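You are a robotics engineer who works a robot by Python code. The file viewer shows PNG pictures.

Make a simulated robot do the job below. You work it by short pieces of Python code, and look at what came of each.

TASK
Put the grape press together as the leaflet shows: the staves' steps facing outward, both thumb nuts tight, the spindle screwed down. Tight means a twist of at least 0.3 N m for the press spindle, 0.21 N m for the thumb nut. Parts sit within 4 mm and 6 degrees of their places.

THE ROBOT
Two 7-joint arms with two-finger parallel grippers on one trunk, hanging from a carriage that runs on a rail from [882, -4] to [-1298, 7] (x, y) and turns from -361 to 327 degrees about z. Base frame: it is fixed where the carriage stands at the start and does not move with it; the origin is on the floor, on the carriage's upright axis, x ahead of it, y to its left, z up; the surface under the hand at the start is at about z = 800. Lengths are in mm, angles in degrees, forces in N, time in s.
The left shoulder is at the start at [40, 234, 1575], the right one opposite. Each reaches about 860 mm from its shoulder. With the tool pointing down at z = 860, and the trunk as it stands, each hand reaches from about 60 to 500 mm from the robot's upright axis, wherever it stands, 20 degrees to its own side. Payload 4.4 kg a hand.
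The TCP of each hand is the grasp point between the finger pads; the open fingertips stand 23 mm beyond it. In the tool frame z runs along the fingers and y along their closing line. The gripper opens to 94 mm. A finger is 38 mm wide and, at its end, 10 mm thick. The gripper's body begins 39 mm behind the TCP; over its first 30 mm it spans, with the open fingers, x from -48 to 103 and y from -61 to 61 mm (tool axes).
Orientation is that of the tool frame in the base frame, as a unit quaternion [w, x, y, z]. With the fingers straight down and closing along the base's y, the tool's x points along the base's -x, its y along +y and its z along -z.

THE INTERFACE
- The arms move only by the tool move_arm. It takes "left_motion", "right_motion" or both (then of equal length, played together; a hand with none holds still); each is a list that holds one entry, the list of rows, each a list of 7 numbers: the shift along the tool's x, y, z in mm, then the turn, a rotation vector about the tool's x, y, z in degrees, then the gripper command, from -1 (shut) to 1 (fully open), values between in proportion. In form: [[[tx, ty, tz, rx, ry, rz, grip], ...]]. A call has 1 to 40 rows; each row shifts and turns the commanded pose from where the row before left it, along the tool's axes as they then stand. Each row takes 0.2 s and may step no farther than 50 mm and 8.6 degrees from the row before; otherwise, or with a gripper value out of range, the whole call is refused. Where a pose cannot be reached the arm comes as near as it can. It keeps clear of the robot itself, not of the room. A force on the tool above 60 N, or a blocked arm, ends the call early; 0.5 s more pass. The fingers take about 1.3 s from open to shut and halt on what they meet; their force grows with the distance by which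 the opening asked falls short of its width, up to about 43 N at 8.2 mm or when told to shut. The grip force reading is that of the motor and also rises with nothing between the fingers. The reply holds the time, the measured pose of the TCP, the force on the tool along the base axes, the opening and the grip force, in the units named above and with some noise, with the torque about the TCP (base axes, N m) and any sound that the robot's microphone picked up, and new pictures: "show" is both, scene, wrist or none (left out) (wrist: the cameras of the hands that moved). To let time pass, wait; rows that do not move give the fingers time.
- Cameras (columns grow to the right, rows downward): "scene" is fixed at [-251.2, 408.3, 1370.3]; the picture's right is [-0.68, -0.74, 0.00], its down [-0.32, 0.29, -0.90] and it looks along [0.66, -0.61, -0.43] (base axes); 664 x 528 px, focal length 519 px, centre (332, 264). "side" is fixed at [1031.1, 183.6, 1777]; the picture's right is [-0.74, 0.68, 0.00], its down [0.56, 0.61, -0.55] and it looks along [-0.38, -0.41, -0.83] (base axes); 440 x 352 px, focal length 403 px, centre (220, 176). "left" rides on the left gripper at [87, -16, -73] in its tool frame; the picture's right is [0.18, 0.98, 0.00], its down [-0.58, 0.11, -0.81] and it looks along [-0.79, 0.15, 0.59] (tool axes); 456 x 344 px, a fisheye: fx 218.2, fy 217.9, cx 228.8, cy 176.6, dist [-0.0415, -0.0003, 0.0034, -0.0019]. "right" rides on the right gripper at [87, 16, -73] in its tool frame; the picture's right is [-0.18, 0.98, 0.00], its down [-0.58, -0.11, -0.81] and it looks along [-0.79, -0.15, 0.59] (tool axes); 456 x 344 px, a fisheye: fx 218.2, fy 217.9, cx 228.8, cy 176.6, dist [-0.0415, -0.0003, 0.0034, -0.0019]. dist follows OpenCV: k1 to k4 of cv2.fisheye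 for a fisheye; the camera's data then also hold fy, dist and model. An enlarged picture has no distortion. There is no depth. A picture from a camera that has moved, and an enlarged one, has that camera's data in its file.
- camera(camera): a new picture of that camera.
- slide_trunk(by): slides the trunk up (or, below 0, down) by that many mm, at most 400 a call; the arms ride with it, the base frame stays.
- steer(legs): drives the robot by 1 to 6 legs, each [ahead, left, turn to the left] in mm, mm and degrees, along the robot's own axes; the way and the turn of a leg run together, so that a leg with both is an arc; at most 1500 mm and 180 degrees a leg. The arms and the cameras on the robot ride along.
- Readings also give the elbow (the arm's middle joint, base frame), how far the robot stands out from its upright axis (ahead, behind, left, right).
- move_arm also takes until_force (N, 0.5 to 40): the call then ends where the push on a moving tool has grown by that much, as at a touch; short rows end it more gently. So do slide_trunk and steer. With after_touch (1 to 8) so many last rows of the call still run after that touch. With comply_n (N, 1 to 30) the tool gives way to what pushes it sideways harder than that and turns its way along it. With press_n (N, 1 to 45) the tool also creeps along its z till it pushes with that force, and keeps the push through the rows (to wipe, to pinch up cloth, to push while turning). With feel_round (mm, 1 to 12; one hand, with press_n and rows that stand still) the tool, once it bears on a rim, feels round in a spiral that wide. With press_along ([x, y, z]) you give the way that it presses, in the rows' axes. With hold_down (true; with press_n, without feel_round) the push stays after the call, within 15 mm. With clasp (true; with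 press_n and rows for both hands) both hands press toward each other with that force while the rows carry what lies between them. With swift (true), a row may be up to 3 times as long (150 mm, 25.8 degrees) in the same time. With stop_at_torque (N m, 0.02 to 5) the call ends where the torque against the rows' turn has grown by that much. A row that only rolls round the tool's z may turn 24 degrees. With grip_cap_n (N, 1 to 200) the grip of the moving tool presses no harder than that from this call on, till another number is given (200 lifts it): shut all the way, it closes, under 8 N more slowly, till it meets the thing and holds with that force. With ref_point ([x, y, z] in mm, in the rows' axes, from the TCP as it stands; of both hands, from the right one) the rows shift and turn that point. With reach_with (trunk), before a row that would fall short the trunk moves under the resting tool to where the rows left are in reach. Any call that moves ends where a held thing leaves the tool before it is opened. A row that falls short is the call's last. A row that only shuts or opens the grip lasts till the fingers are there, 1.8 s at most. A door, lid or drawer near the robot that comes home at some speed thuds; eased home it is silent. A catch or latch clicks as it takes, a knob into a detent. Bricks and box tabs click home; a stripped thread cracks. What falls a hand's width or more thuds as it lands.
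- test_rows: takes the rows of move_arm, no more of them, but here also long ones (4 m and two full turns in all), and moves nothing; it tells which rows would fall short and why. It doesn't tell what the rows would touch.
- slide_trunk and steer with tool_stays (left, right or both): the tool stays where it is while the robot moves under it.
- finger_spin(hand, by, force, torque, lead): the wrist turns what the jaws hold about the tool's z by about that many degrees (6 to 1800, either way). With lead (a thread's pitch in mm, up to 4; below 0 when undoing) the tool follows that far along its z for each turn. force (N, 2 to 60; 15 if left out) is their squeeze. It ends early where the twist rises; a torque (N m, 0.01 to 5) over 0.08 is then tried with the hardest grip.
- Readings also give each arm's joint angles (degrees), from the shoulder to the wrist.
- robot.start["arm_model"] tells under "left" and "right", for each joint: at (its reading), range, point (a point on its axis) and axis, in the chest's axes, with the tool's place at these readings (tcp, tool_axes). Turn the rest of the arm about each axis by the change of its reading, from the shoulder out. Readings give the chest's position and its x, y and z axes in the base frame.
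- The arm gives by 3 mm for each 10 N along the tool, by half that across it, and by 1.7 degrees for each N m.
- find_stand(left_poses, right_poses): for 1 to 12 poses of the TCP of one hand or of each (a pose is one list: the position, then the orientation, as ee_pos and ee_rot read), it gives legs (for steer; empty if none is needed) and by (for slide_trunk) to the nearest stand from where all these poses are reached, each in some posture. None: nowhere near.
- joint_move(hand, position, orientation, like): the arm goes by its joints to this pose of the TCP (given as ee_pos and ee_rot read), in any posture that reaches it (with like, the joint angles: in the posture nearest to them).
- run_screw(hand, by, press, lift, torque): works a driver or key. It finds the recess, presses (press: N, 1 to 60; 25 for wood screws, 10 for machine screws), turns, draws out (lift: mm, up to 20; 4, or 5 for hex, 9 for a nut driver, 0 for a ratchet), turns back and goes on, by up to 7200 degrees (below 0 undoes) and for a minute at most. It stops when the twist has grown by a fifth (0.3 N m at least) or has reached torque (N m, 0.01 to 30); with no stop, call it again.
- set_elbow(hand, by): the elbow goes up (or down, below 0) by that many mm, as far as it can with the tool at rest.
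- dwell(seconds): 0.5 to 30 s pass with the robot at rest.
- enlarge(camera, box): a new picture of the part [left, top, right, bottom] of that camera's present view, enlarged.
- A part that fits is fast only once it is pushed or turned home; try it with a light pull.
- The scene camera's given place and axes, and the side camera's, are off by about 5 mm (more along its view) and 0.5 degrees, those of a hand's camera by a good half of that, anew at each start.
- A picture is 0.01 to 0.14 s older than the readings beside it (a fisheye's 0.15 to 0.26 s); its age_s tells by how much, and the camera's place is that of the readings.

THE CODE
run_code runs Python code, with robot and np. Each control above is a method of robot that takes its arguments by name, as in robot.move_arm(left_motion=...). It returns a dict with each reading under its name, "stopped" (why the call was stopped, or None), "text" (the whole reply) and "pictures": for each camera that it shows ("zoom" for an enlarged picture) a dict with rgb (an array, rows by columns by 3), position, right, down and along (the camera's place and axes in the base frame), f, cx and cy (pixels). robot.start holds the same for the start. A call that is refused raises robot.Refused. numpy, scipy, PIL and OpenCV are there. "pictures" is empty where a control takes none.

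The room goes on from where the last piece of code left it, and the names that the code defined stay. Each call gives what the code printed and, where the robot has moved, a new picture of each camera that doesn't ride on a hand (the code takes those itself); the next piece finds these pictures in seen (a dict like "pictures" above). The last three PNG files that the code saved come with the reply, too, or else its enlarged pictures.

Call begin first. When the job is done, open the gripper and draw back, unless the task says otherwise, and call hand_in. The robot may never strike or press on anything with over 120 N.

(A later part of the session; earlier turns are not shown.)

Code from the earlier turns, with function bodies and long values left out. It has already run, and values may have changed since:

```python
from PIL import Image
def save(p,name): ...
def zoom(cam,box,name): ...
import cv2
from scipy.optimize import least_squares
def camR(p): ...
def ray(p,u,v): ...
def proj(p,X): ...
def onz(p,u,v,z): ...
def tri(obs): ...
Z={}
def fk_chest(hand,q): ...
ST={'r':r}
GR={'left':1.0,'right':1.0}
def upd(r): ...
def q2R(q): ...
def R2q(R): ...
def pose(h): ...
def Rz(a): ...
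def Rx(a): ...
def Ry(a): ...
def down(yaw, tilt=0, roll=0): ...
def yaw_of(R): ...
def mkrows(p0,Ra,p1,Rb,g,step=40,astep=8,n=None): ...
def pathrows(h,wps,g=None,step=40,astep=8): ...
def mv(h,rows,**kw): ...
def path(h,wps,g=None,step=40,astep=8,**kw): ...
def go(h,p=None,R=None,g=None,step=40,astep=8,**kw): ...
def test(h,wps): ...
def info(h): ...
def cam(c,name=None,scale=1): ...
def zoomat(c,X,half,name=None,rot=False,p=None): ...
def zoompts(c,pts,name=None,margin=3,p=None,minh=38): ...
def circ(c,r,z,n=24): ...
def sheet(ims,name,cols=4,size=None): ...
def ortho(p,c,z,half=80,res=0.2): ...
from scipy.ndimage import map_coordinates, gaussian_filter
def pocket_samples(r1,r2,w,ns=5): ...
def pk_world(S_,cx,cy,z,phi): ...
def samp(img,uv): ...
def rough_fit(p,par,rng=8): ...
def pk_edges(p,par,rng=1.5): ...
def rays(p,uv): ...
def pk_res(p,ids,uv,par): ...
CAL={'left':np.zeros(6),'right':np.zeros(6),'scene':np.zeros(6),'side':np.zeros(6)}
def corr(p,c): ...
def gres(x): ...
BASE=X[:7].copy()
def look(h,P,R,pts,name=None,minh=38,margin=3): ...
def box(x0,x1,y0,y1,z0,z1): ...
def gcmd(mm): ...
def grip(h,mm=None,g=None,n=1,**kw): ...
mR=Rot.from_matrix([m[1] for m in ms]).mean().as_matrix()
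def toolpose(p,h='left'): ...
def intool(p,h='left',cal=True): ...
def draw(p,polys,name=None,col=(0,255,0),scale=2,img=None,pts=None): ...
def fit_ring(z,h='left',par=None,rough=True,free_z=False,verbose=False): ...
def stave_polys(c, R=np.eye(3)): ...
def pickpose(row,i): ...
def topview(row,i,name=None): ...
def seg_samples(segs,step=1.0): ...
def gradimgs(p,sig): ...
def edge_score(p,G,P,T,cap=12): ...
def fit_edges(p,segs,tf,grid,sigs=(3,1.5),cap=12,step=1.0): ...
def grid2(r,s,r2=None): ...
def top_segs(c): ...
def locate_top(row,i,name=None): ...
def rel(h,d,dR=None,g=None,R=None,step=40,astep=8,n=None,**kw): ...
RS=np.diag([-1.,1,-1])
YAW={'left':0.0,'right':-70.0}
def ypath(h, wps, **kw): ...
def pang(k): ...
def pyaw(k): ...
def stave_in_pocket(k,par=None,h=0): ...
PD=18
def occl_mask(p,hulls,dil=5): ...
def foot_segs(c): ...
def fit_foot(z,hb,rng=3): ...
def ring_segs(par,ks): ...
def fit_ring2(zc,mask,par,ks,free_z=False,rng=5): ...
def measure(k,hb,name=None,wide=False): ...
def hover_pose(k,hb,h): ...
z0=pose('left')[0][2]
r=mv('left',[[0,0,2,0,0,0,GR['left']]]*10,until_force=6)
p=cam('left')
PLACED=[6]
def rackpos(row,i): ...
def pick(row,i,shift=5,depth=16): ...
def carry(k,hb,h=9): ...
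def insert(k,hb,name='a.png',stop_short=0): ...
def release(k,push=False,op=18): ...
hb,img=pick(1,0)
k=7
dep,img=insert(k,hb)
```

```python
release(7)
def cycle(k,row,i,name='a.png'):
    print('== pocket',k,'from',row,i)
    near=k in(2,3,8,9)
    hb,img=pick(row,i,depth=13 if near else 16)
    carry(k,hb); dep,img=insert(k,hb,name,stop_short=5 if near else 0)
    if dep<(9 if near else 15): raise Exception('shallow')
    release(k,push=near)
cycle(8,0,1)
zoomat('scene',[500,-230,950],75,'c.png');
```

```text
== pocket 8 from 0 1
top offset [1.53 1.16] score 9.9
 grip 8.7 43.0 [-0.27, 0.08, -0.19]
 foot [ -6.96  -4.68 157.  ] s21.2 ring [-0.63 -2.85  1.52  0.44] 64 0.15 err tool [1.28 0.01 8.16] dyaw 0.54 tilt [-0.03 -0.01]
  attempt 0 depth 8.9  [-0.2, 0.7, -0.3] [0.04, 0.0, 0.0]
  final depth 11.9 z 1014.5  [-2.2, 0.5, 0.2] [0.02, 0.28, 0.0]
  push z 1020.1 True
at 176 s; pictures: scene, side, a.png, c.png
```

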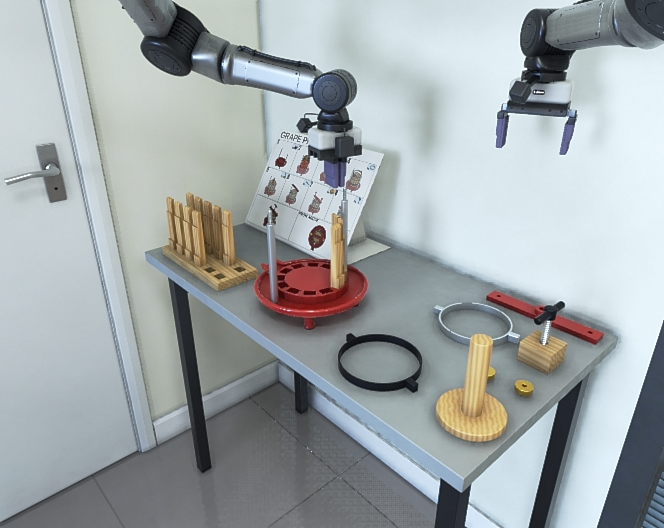

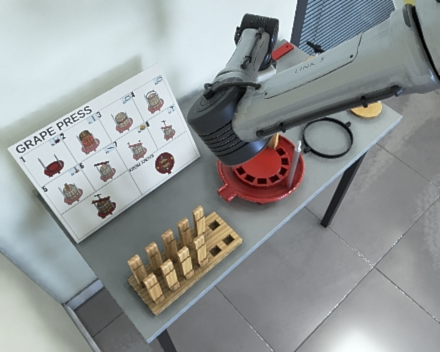

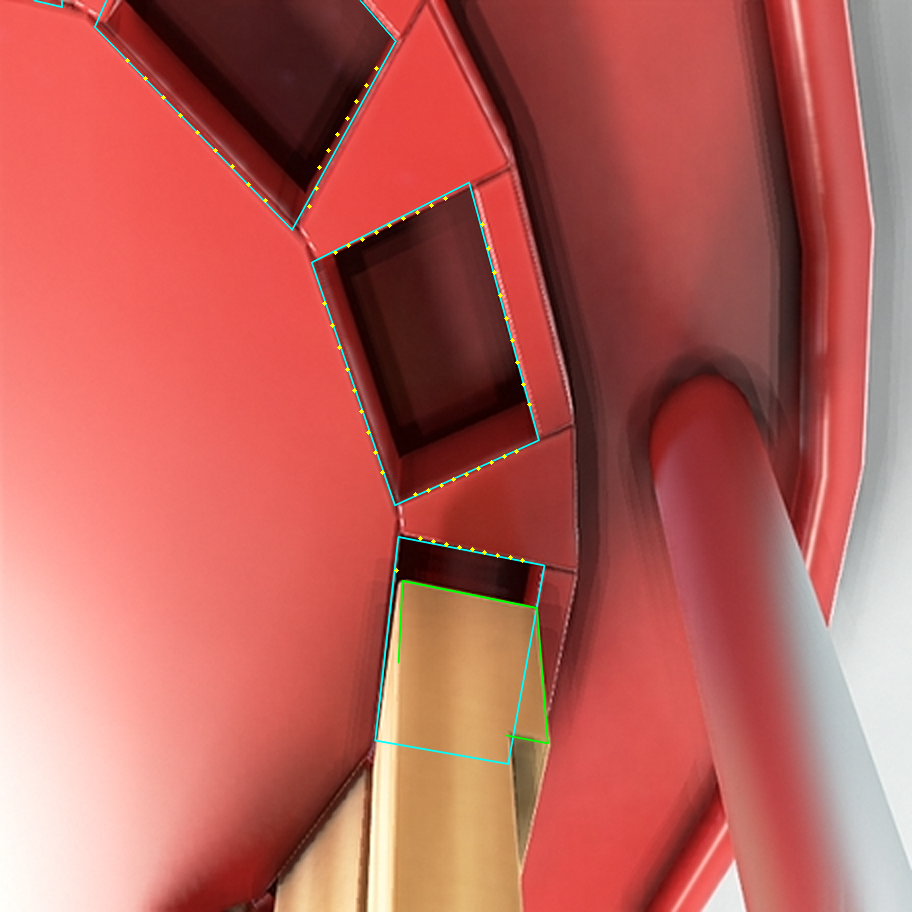

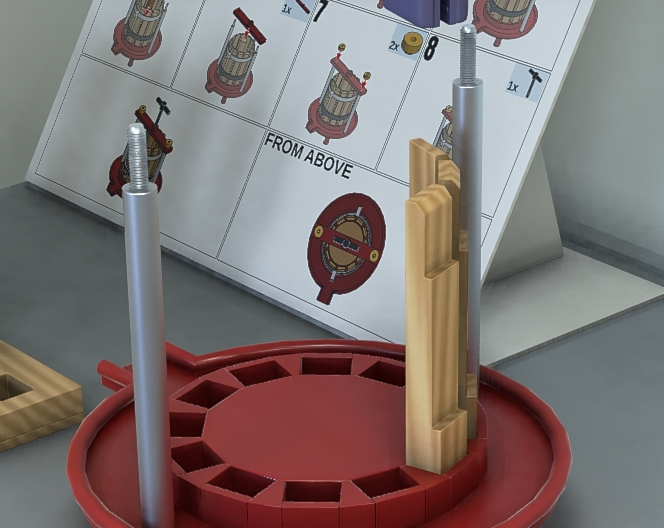

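```python
BASE[3]=1.6
cycle(9,1,1,'x.png'); cycle(10,0,2,'x.png'); cycle(11,1,2,'a.png')
zoomat('scene',[500,-230,950],75,'c.png');
```

```text
== pocket 9 from 1 1
top offset [0.71 0.12] score 10.6
 grip 8.5 42.7 [-0.36, 0.29, 0.03]
 foot [ -5.06  -4.08 157.  ] s22.7 ring [-1.22 -1.77 -0.47  0.18] 60 0.14 err tool [1.54 1.02 8.13] dyaw 0.10 tilt [-0.29 -0.02]
 foot [ -5.11  -4.18 157.  ] s22.7 ring [ 0.12 -2.64  0.12  0.04] 52 0.14 err tool [-1.08  0.42  4.97] dyaw 0.12 tilt [-0.27  0.08]
  attempt 0 depth 8.8  [0.3, -0.7, -1.3] [0.01, 0.11, 0.01]
  final depth 12.6 z 1012.8  [-0.1, -0.2, -0.8] [-0.07, 0.09, -0.02]
  push z 1019.8 True
== pocket 10 from 0 2
top offset [0.35 1.59] score 10.1
 grip 8.8 42.8 [-0.15, 0.16, -0.01]
 foot [ -3.66  -4.45 154.  ] s21.7 ring [ 0.79 -2.47  1.05  0.09] 60 0.11 err tool [-1.19  2.81  8.27] dyaw -0.13 tilt [-0.05 -0.18]
 foot [ -3.72  -5.02 154.  ] s22.4 ring [ 0.75 -0.44  0.53  0.01] 61 0.11 err tool [1.07 1.46 6.98] dyaw -0.10 tilt [-0.06 -0.02]
  attempt 0 depth 11.5  [0.2, -0.3, -0.5] [0.02, 0.04, -0.04]
  final depth 17.7 z 1005.8 stopped [-0.5, 0.3, 0.9] [0.01, 0.01, -0.02]
== pocket 11 from 1 2
top offset [ 0.12 -0.39] score 10.3
 grip 8.8 43.5 [0.23, -0.14, -0.24]
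 foot [ -4.1   -4.67 154.  ] s20.9 ring [ 1.74 -0.16 -0.68 -1.14] 54 0.13 err tool [-3.25  2.97 10.28] dyaw -1.27 tilt [ 0.2  -0.06]
 foot [ -4.13  -4.96 154.  ] s21.0 ring [ 1.92  0.46  1.4  -0.83] 63 0.11 err tool [0.89 0.7  5.78] dyaw 0.29 tilt [ 0.1  -0.23]
  attempt 0 depth 0.9 stopped [0.4, -0.1, 1.7] [-0.01, 0.01, -0.04]
 foot [ -4.25  -4.56 154.  ] s20.7 ring [ 2.49  0.75  2.19 -0.93] 54 0.17 err tool [-0.23  0.11  0.73] dyaw 0.18 tilt [ 0.15 -0.2 ]
  attempt 1 depth 2.7 stopped [-0.3, -0.3, 1.0] [-0.02, -0.01, 0.0]
 foot [ -4.15  -4.7  154.  ] s20.8 ring [ 0.8  -0.4   1.68 -0.96] 54 0.11 err tool [-0.63  0.75  1.  ] dyaw 0.10 tilt [ 0.09 -0.29]
  attempt 2 depth 1.2 stopped [0.0, -0.9, 0.4] [-0.01, -0.02, 0.03]
 foot [ -4.2   -4.55 154.  ] s20.9 ring [ 1.17 -1.01  0.76 -0.9 ] 63 0.11 err tool [ 0.98 -0.12  2.7 ] dyaw 0.24 tilt [ 0.04 -0.27]
  attempt 3 depth -0.6 stopped [0.0, 0.4, 0.1] [0.01, 0.0, 0.0]
 foot [ -4.12  -4.6  154.  ] s21.2 ring [ 1.35  0.2   2.11 -0.77] 67 0.14 err tool [ 0.64 -0.95  0.82] dyaw 0.35 tilt [ 0.04 -0.26]
  attempt 4 depth 1.0 stopped [0.3, 0.8, 0.5] [0.05, 0.0, 0.03]
 foot [ -4.2   -4.45 154.  ] s20.6 ring [ 1.77  1.1   3.63 -0.78] 53 0.10 err tool [ 0.59 -0.02  0.13] dyaw 0.37 tilt [ 0.07 -0.21]
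Traceback (most recent call last):
  File "code34", line 3, in <module>
    cycle(9,1,1,'x.png'); cycle(10,0,2,'x.png'); cycle(11,1,2,'a.png')
                                                 ~~~~~^^^^^^^^^^^^^^^^
  File "code33", line 7, in cycle
    carry(k,hb); dep,img=insert(k,hb,name,stop_short=5 if near else 0)
                         ~~~~~~^^^^^^^^^^^^^^^^^^^^^^^^^^^^^^^^^^^^^^^
  File "code32", line 43, in insert
    else: raise Exception('not in')
          ^^^^^^^^^^^^^^^^^^^^^^^^^
Exception: not in
at 265 s; pictures: scene, side, x.png, a.png
```

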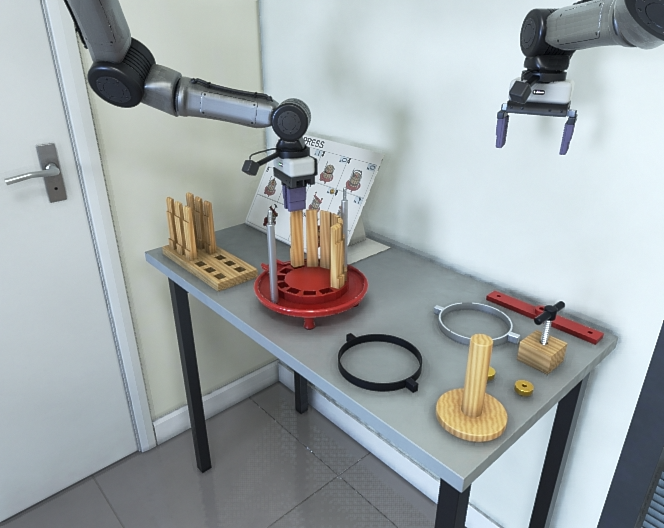

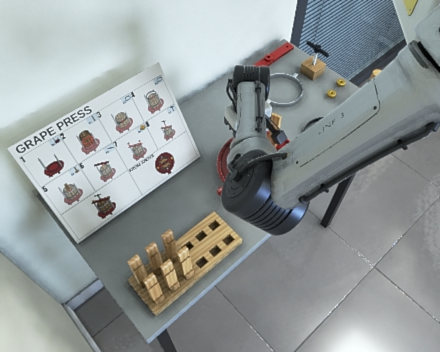

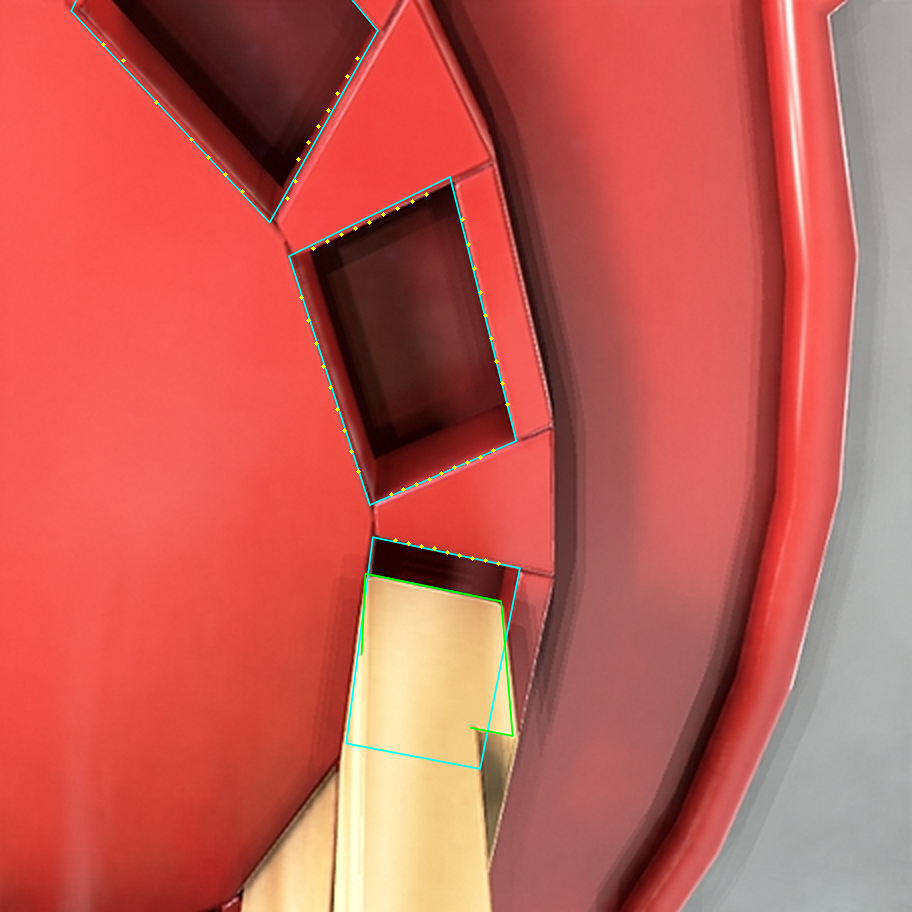

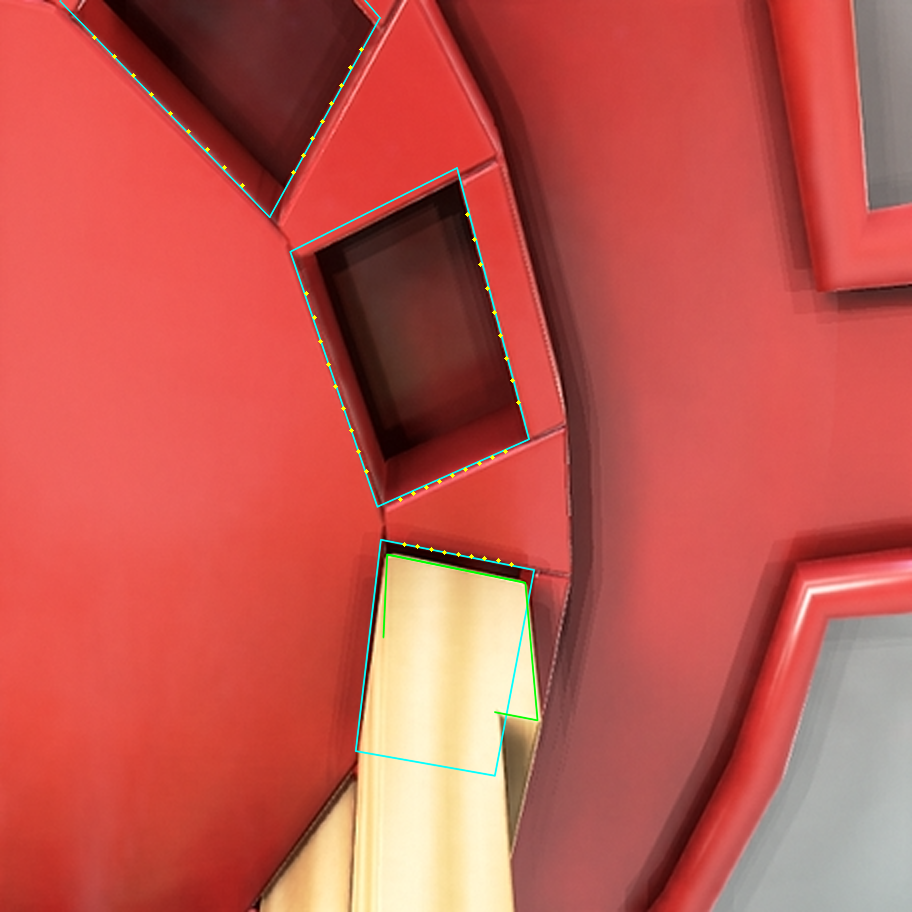

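```python
zn=zoom('scene',[240,185,390,335],'x.png')
a=Z['s_base']['rgb'].astype(float).mean(2); b=zn['rgb'].astype(float).mean(2)
Image.fromarray(np.dstack([a,b,b]).astype(np.uint8)).resize((1328,1056),Image.LANCZOS).save('a.png')
info('left'); zoomat('scene',stave_in_pocket(11)[0],40,'b.png');
```

```text
left p [ 566.  -229.1 1025.7] yaw -104.5 z [0.001, -0.004, -1.0] F [-0.4, 0.2, -0.3] T [-0.01, -0.02, 0.01] open 8.8 gf 43.3 
   q [37.2, 10.0, -97.4, 91.6, 36.2, -78.7, 31.1] elb [777.7, 5.4, 1275.4] rob [399.7, -3.8, -44.5] chest 1576.3 t 265.2
at 265 s; pictures: x.png, a.png, b.png
```

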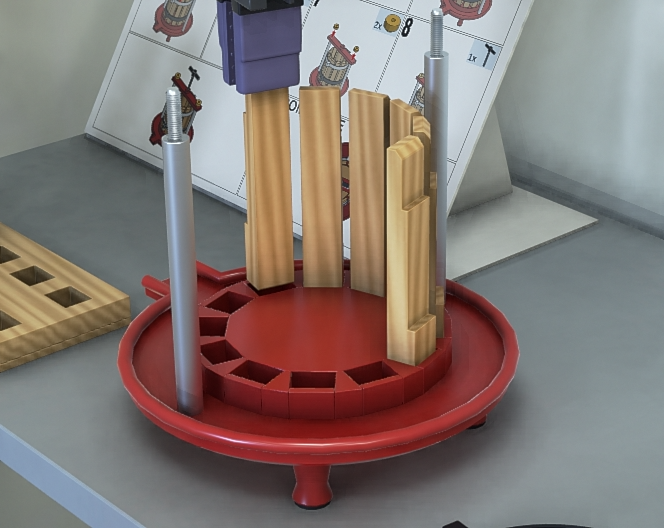

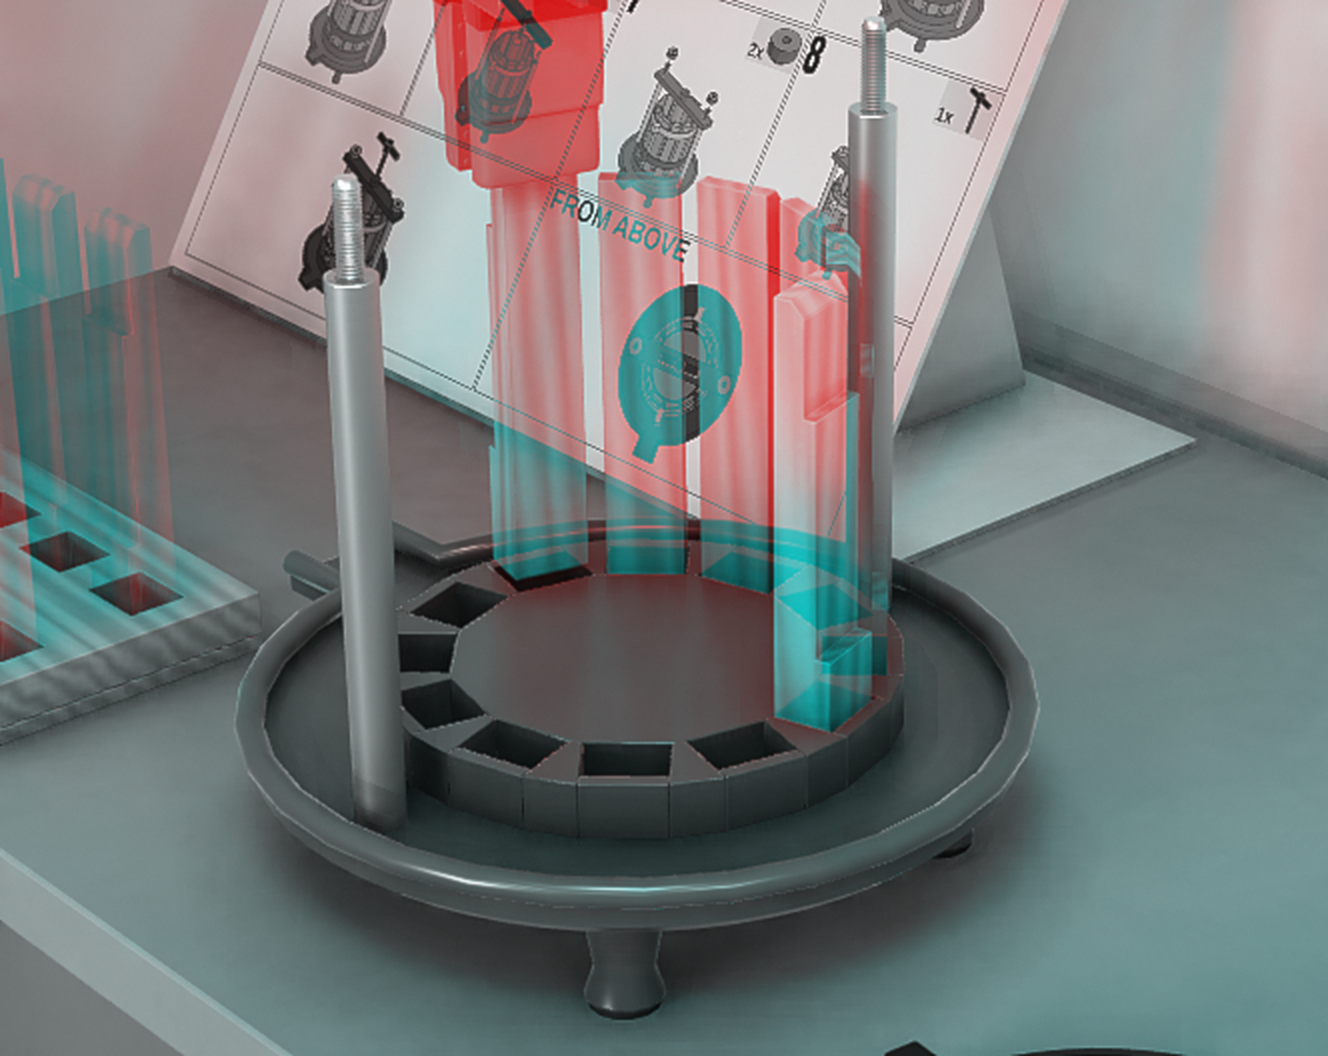

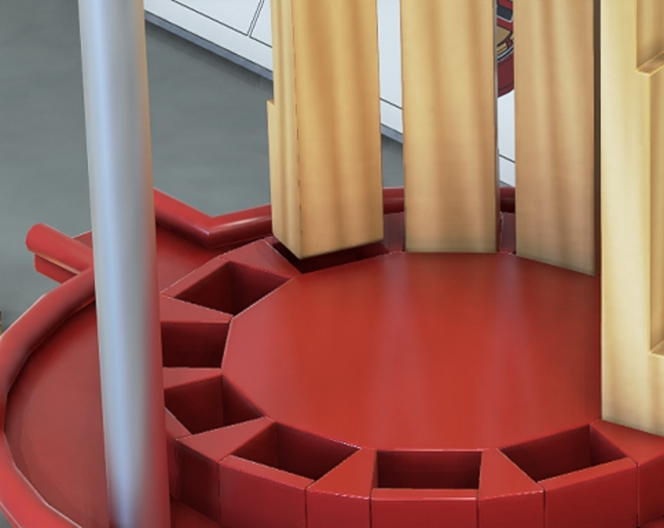

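```python
def fit_ring2(zc,mask,par,ks,k0=None,rng=5):
    par=np.array(par,float); g=gaussian_filter(zc['rgb'].astype(float)[...,0],1.0); H,W=g.shape
    S_=pocket_samples(*par[4:],ns=9); S_=S_[np.isin(S_[:,0],ks)]
    def vis(P):
        uv=proj(zc,P); ok=(uv[:,0]>4)&(uv[:,0]<W-4)&(uv[:,1]>4)&(uv[:,1]<H-4); ii=np.clip(uv.astype(int),0,[W-1,H-1])
        return ok&(mask[ii[:,1],ii[:,0]]==0)
    best=None
    for dx,dy in grid2(rng,0.4):
        P,N=pk_world(S_,par[0]+dx,par[1]+dy,par[2],par[3]); ok=vis(P)
        if ok.sum()<5: continue
        s=np.nansum(np.clip(samp(g,proj(zc,P[ok]+N[ok]*.6))-samp(g,proj(zc,P[ok]-N[ok]*.6)),-50,50))/max(ok.sum(),15)
        if best is None or s>best[0]: best=(s,dx,dy)
    par[:2]+=best[1:]
    for it in range(3):
        P,N=pk_world(S_,*par[:4]); ts=np.arange(-1.2,1.21,0.05)
        pr=np.stack([samp(g,proj(zc,P+N*t)) for t in ts],1); d=pr[:,8:]-pr[:,:-8]; tt=ts[4:-4]
        ok=vis(P)&~np.isnan(d).any(1); d=np.nan_to_num(d); i=d.argmax(1); ok&=(d.max(1)>12)&(i>0)&(i<len(tt)-1)
        uv=proj(zc,P+N*tt[i][:,None])[ok]; ids=S_[ok,:2].astype(int); w=np.where(ids[:,0]==k0,2.0,1.0)
        f=least_squares(lambda x: np.concatenate([w*pk_res(zc,ids,uv,[x[0],x[1],par[2],x[2],*par[4:]]),[(x[2]-BASE[3])*1.0]]),par[[0,1,3]],loss='soft_l1',f_scale=0.3); par[[0,1,3]]=f.x
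    return par,len(ids),float(np.median(abs(f.fun))),uv
def measure(k,hb,name=None):
    P,R=pose('left'); c,Rs=stave_in_pocket(k)
    ks=[j for j in range(12) if j not in PLACED]
    pts=np.vstack([np.array(ring_segs(BASE,[k,(k+1)%12])).reshape(-1,3),np.array(foot_segs(hb)).reshape(-1,3)@R.T+P])
    z=zoompts('left',pts,margin=4); zc=corr(z,CAL['left']); Pc,Rc=toolpose(z)
    hb2,s=fit_foot(z,hb)
    hulls=[np.vstack(stave_polys(hb2,RS))@Rc.T+Pc]
    for j in PLACED:
        cj,Rj=stave_in_pocket(j,h=-PD); v=np.vstack(stave_polys(cj,Rj)); v[:,2]=np.maximum(v[:,2],BASE[2]); hulls.append(v)
    m=occl_mask(zc,hulls); p0=BASE.copy(); p0[2]+=(Pc[2]-P[2])/2
    par,n,res,uv=fit_ring2(zc,m,p0,ks,k)
    c,Rs=stave_in_pocket(k,par); foot=Pc+Rc@hb2; e=c-foot
    img=draw(zc,[np.array(s_) for s_ in ring_segs(par,ks)],col=(0,255,255),scale=2)
    img=draw(intool(z),[np.array(s_) for s_ in foot_segs(hb2)],img=img,scale=2)
    for u,v in uv: cv2.circle(img,(int(u*2),int(v*2)),2,(255,255,0),-1)
    if name: Image.fromarray(img).save(name)
    et=Rc.T@e; dyaw=(par[3]+15+30*k-90-yaw_of(Rc)+180)%360-180
    print(' foot',hb2,'s%.1f'%s,'ring',par[:4]-BASE[:4],n,'%.2f'%res,'err tool',et,'dyaw %.2f'%dyaw,'tilt',np.round(Rc[:2,2]*57.3,2))
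    return e,hb2,dyaw,img
hb=np.array([-4.2,-4.5,154.]); dep,img=insert(11,hb,'a.png')
```

```text
foot [ -4.14  -4.51 154.  ] s20.9 ring [ 1.75 -0.05  0.16 -0.74] 63 0.18 err tool [-0.55  0.3   3.6 ] dyaw 0.40 tilt [ 0.07 -0.21]
  attempt 0 depth -0.1 stopped [-0.9, 1.0, -1.0] [0.01, -0.02, 0.01]
 foot [ -4.12  -4.61 154.  ] s21.1 ring [ 2.03  0.46 -0.   -0.65] 63 0.14 err tool [ 1.13 -0.01  3.33] dyaw 0.34 tilt [ 0.03 -0.19]
  attempt 1 depth 8.2  [1.4, 0.1, -0.1] [-0.12, -0.18, 0.03]
  final depth 18.8 z 1003.5 stopped [-0.5, -1.1, 0.4] [-0.22, -0.01, -0.01]
at 271 s; pictures: scene, side, a.png
```

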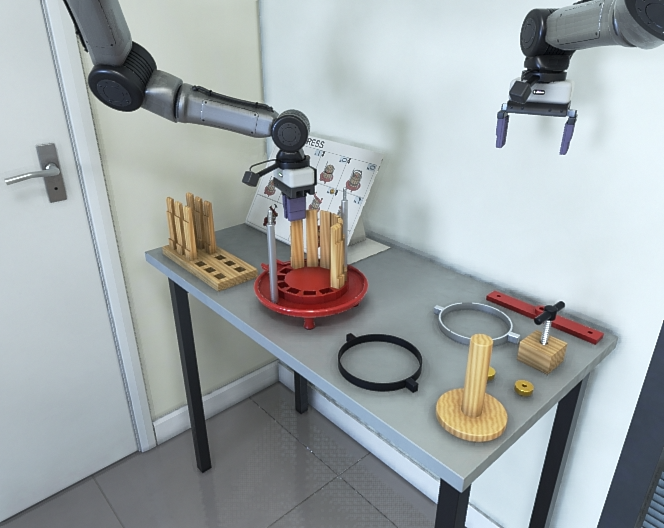

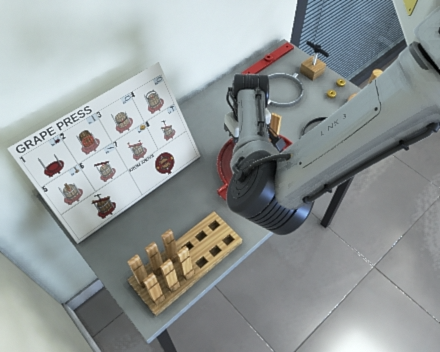

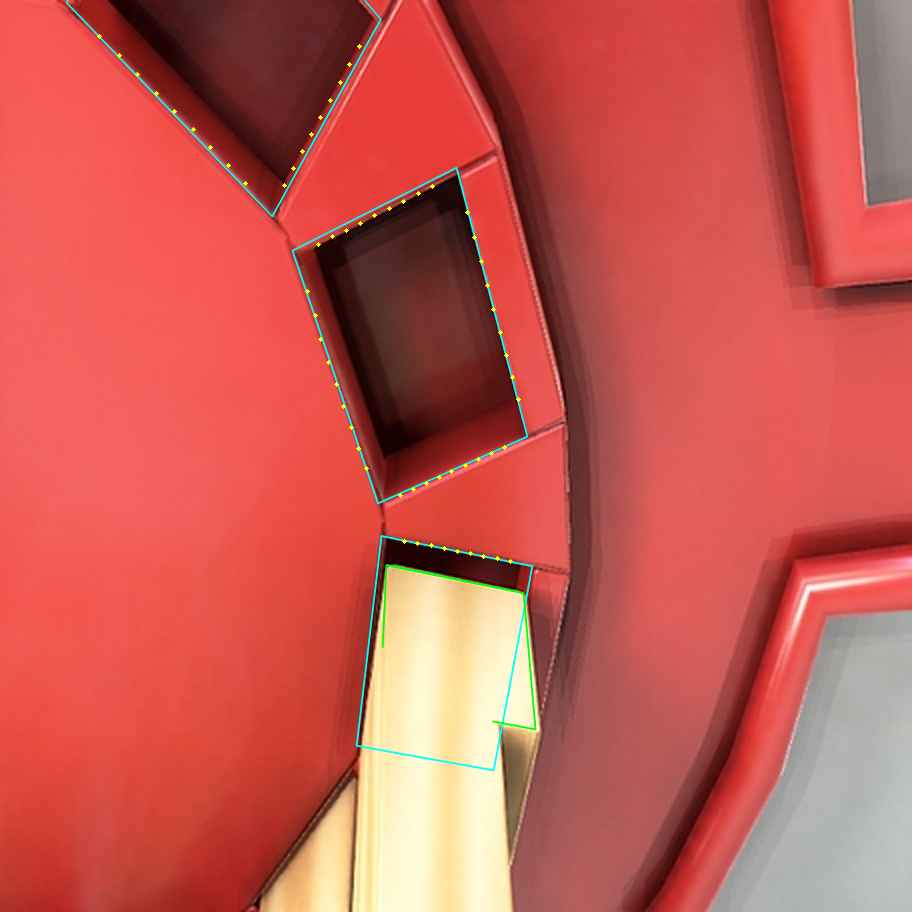

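```python
release(11); BASE[3]=1.3
cycle(0,0,3,'x.png'); cycle(1,1,3,'x.png'); cycle(2,0,4,'a.png')
zoomat('scene',[500,-230,950],75,'c.png');
```

```text
== pocket 0 from 0 3
top offset [2.12 0.74] score 10.2
 grip 9.0 43.3 [-0.05, 0.48, 0.0]
 foot [ -3.63  -4.07 154.  ] s22.1 ring [ 1.73  0.27 -0.28 -0.22] 63 0.23 err tool [-0.64  1.84  8.56] dyaw 0.13 tilt [ 0.2  -0.07]
 foot [ -3.97  -4.08 154.  ] s22.4 ring [ 1.91  0.44 -0.47  0.1 ] 72 0.25 err tool [ 1.76 -0.29  4.76] dyaw -0.09 tilt [ 0.05 -0.09]
  attempt 0 depth 7.7  [1.2, -0.3, -0.6] [-0.11, -0.16, 0.05]
  final depth 20.2 z 1002.5 stopped [2.4, -0.3, -0.6] [-0.13, -0.22, 0.02]
== pocket 1 from 1 3
top offset [-0.37 -1.55] score 9.6
 grip 8.4 43.1 [-0.29, -0.31, -0.43]
 foot [ -6.13  -4.34 154.  ] s21.6 ring [1.05 1.   0.47 0.04] 61 0.14 err tool [-0.93  4.59 10.6 ] dyaw -0.04 tilt [-0.02 -0.07]
 foot [ -6.55  -4.21 154.  ] s23.2 ring [0.55 1.58 0.22 0.14] 68 0.14 err tool [-0.28 -0.29  5.85] dyaw 0.09 tilt [-0.07 -0.03]
  attempt 0 depth 10.4  [-0.1, -0.7, 0.2] [-0.03, 0.0, 0.0]
  final depth 17.9 z 1004.1 stopped [0.0, -0.7, -0.1] [-0.02, 0.02, 0.01]
== pocket 2 from 0 4
top offset [0.72 1.41] score 9.7
 grip 8.6 43.3 [-0.12, 0.0, 0.23]
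 foot [ -5.22  -4.39 157.  ] s22.3 ring [ 0.7   1.23  0.12 -0.17] 63 0.17 err tool [-1.07  2.77  8.23] dyaw -0.47 tilt [-0.16  0.13]
 foot [ -5.16  -4.55 157.  ] s22.4 ring [-0.    0.52 -0.68 -0.26] 63 0.15 err tool [-1.04  0.28  6.02] dyaw -0.14 tilt [-0.1   0.18]
  attempt 0 depth 1.2 stopped [0.1, -0.3, 0.3] [-0.01, 0.01, -0.03]
 foot [ -5.18  -4.48 157.  ] s22.3 ring [ 1.51  2.55 -0.16 -0.51] 63 0.22 err tool [0.44 0.74 3.25] dyaw -0.37 tilt [-0.06  0.24]
  attempt 1 depth 9.0  [-0.3, 0.3, -0.3] [-0.04, 0.03, -0.02]
  final depth 13.1 z 1012.4  [-0.1, -0.3, 0.3] [-0.02, 0.0, 0.03]
  push z 1019.5 True
at 354 s; pictures: scene, side, x.png, a.png, c.png
```

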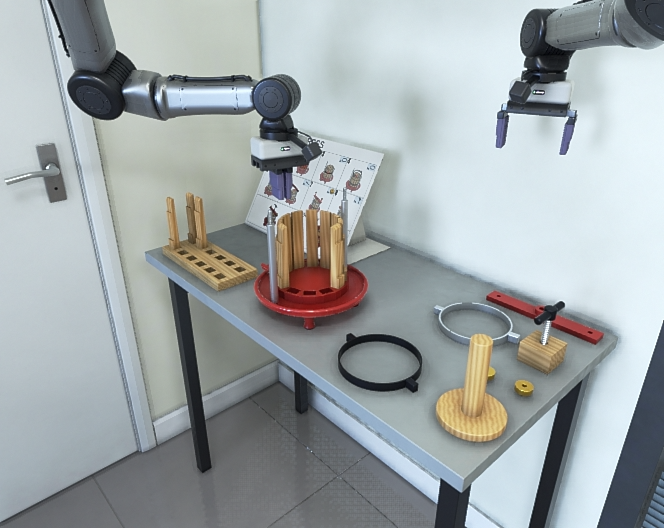

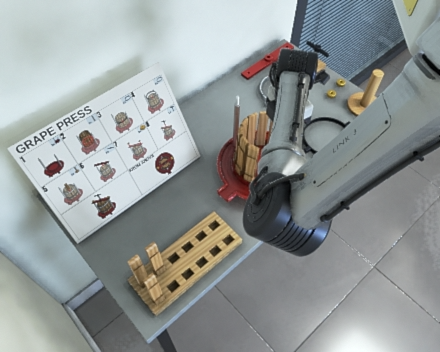

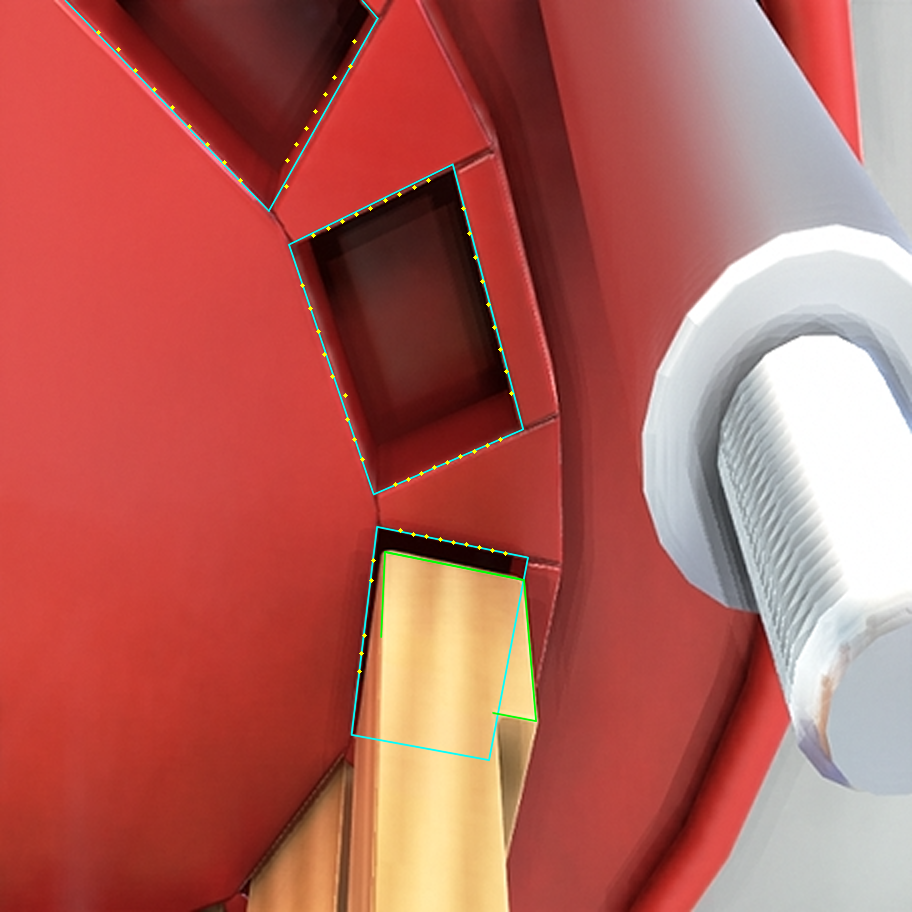

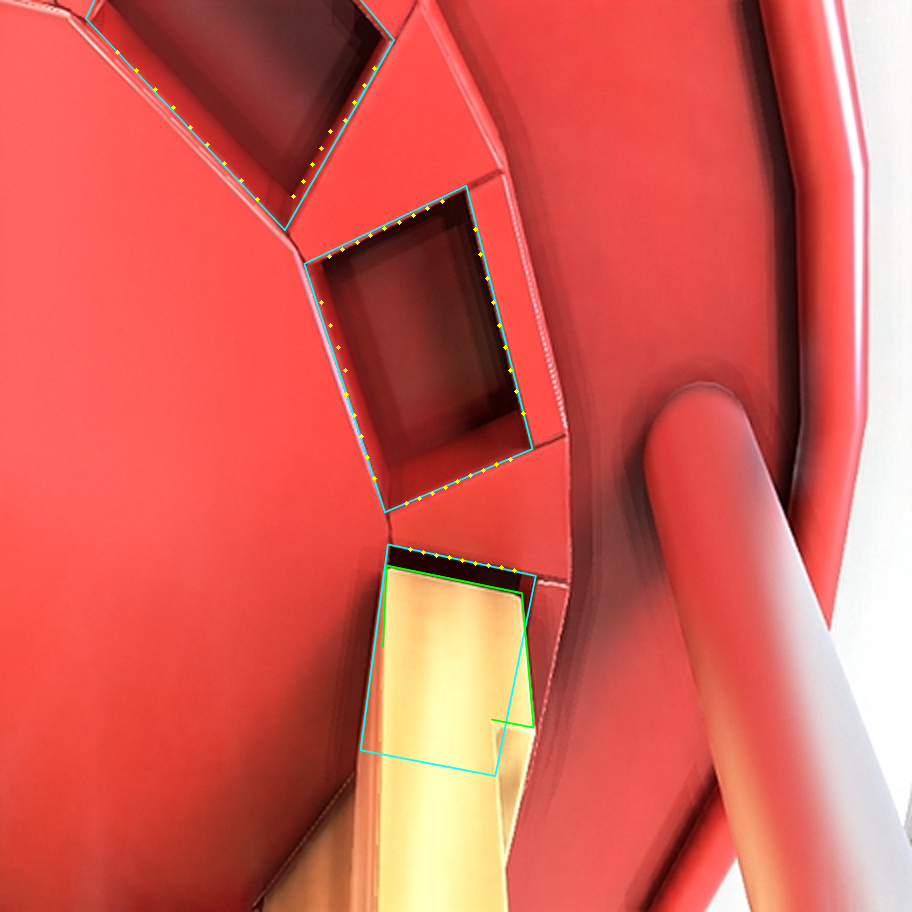

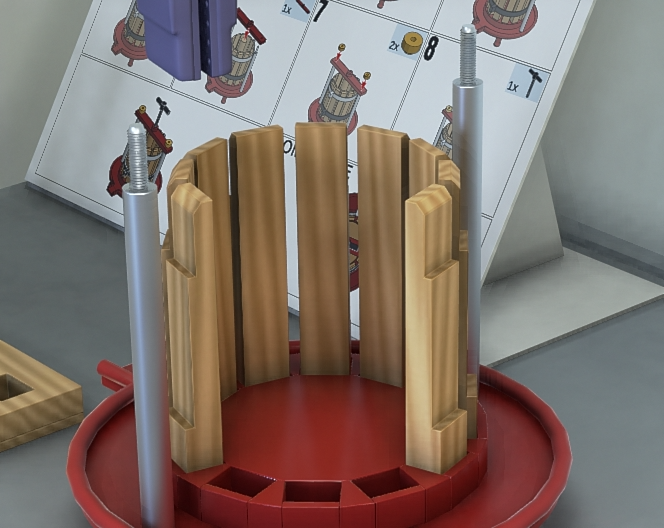

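```python
cycle(3,1,4,'x.png'); cycle(4,0,5,'a.png')
zoomat('scene',[500,-230,950],75,'c.png');
```

```text
== pocket 3 from 1 4
top offset [0.11 0.21] score 9.6
 grip 8.8 43.2 [0.24, -0.1, 0.18]
 foot [ -5.93  -5.13 157.  ] s21.1 ring [-0.89  2.55 -0.56 -0.15] 59 0.11 err tool [-2.01  2.2   8.34] dyaw -0.08 tilt [-0.23  0.14]
 foot [ -5.64  -5.17 157.  ] s21.1 ring [-2.53  1.94  0.04 -0.09] 58 0.19 err tool [-0.58 -0.29  5.92] dyaw -0.05 tilt [-0.31  0.15]
  attempt 0 depth 8.8  [0.1, 0.5, 0.3] [-0.01, 0.03, 0.0]
  final depth 12.0 z 1013.3  [-0.1, 0.3, -0.6] [-0.02, 0.01, -0.02]
  push z 1019.8 True
== pocket 4 from 0 5
top offset [1.39 1.15] score 9.5
 grip 9.0 42.9 [-0.22, 0.37, 0.04]
Traceback (most recent call last):
  File "code38", line 2, in <module>
    cycle(3,1,4,'x.png'); cycle(4,0,5,'a.png')
                          ~~~~~^^^^^^^^^^^^^^^
  File "code33", line 7, in cycle
    carry(k,hb); dep,img=insert(k,hb,name,stop_short=5 if near else 0)
    ~~~~~^^^^^^
  File "code32", line 26, in carry
    ypath('left',[([630,-222,1178],y*0.45),([Ph[0],Ph[1],1178],y)])
    ~~~~~^^^^^^^^^^^^^^^^^^^^^^^^^^^^^^^^^^^^^^^^^^^^^^^^^^^^^^^^^^
  File "code28", line 12, in ypath
    if 'every row' not in t: raise Exception(t)
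                             ^^^^^^^^^^^^^^^^^^
Exception: left hand would fall short: row 5 (row 5: joint 6, 7 at its end (1 is at the shoulder); short by 42.0 mm and 6.0 degrees; another posture of the arm reaches the last pose; with reach_with the robot looks for a place from which the rows are in reach)
at 390 s; pictures: scene, side, x.png
```

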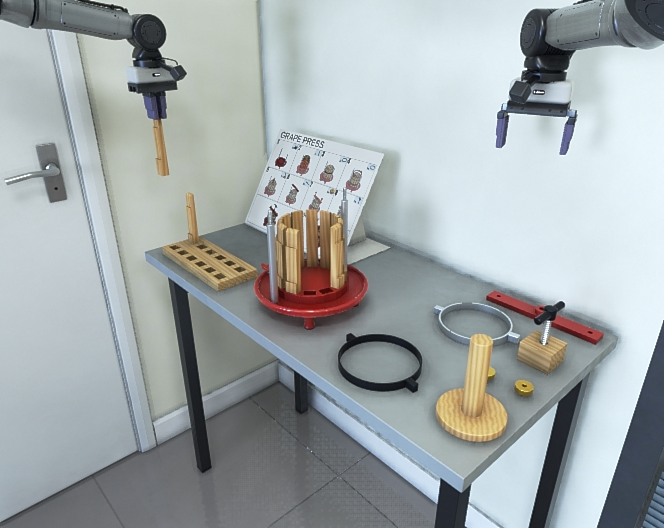

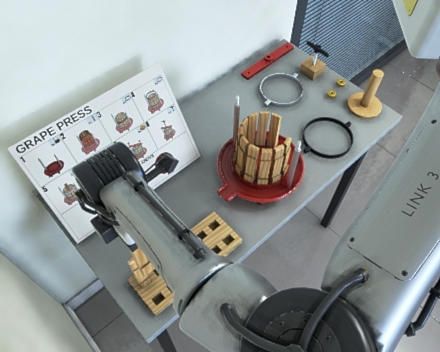

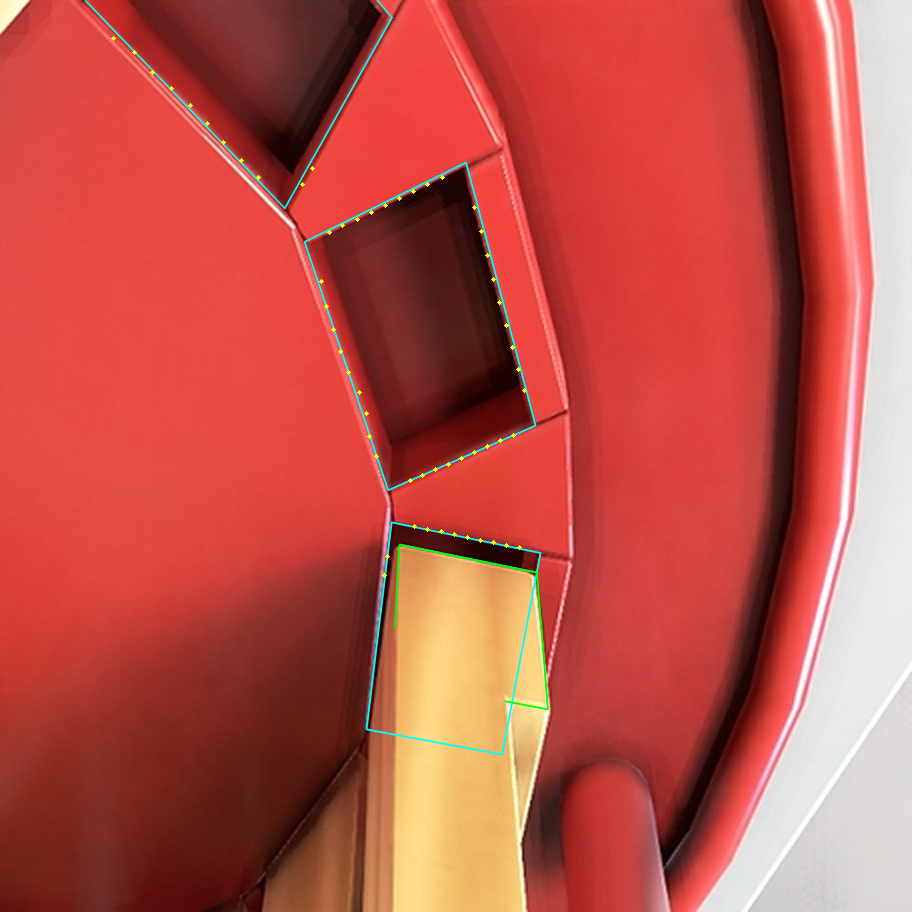

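```python
hb=np.array([-5,-4.6,154.]); Ph=hover_pose(4,hb,9); print(Ph,pyaw(4))
def ytest(h,wps):
    out=[]; p=pose(h)[0]; y=YAW[h]
    for P_,Y_ in wps:
        P_=p if P_ is None else np.array(P_,float); Y_=y if Y_ is None else Y_
        n=max(1,int(np.ceil(abs(Y_-y)/80)))
        for j in range(1,n+1): out.append((p+(P_-p)*j/n,down(y+(Y_-y)*j/n)))
        p,y=P_,Y_
    return test(h,out)
for y,zc in [(46.3,1166),(46.3-360,1178)]:
    print(ytest('left',[([630,-222,1178],y*0.45),([Ph[0],Ph[1],zc],y),(Ph-[0,0,30],y)]))
```

```text
[ 456.21 -182.46 1031.27] 46.30000000000001
left hand would fall short: row 5 (row 5: joint 6, 7 at its end (1 is at the shoulder); short by 23.0 mm and 3.0 degrees; another posture of the arm reaches the last pose; with reach_with the robot looks for a place from which the rows are in reach)
every row is in reach
at 390 s; pictures: scene, side
```

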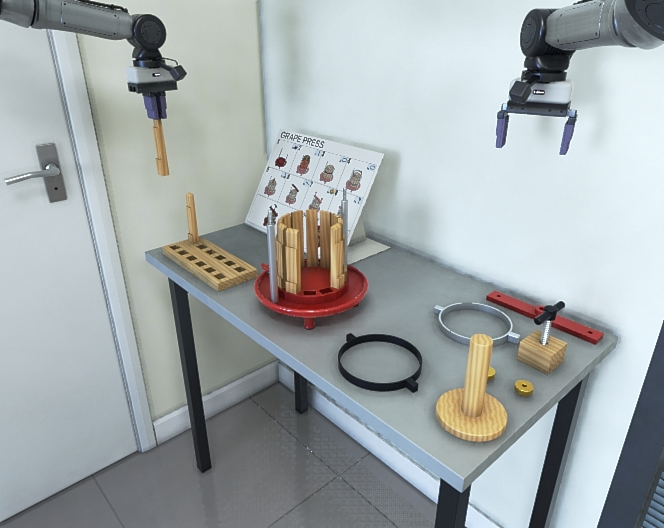

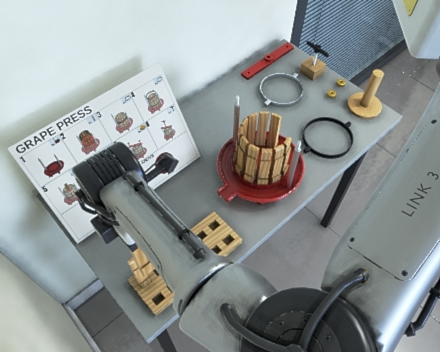

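```python
def pyaw(k):
    y=(pang(k)-90)%360
    return y-360 if y>30 else y
def carry(k,hb,h=9):
    Ph=hover_pose(k,hb,h); y=pyaw(k)
    ypath('left',[([630,-222,1178],y*0.45),([Ph[0],Ph[1],1178],y)])
    upd(robot.dwell(seconds=0.5))
    r=go('left',Ph+[0,0,15],down(y),step=10,until_force=4)
    if r['stopped']: raise Exception('touch')
    go('left',Ph,down(y)); upd(robot.dwell(seconds=0.5))
carry(4,hb); dep,img=insert(4,hb,'a.png'); info('left')
if dep>15: release(4)
zoomat('scene',[500,-230,950],75,'c.png');
```

```text
foot [ -4.22  -4.31 154.  ] s17.6 ring [-2.29  0.61 -0.01 -0.03] 34 0.05 err tool [-3.03  0.5   9.29] dyaw -0.15 tilt [-0.27  0.08]
 foot [ -4.12  -4.54 154.  ] s18.4 ring [-0.03  1.76  0.45  0.25] 42 0.11 err tool [0.84 0.93 5.17] dyaw -0.07 tilt [-0.2   0.13]
  attempt 0 depth 8.5  [0.6, 1.0, -1.2] [0.04, -0.01, 0.0]
  final depth 17.5 z 1004.3 stopped [0.8, 0.0, 1.0] [0.03, 0.0, -0.05]
left p [ 456.3 -180.4 1004.3] yaw 46.4 z [-0.004, 0.005, -1.0] F [0.8, 0.0, 1.0] T [0.03, 0.0, -0.05] open 9.0 gf 43.1 
   q [51.1, -8.3, -131.6, 91.6, 45.6, -64.3, -143.6] elb [732.2, -110.6, 1330.5] rob [399.7, -3.8, -44.5] chest 1575.0 t 410.9
at 414 s; pictures: scene, side, a.png, c.png
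```

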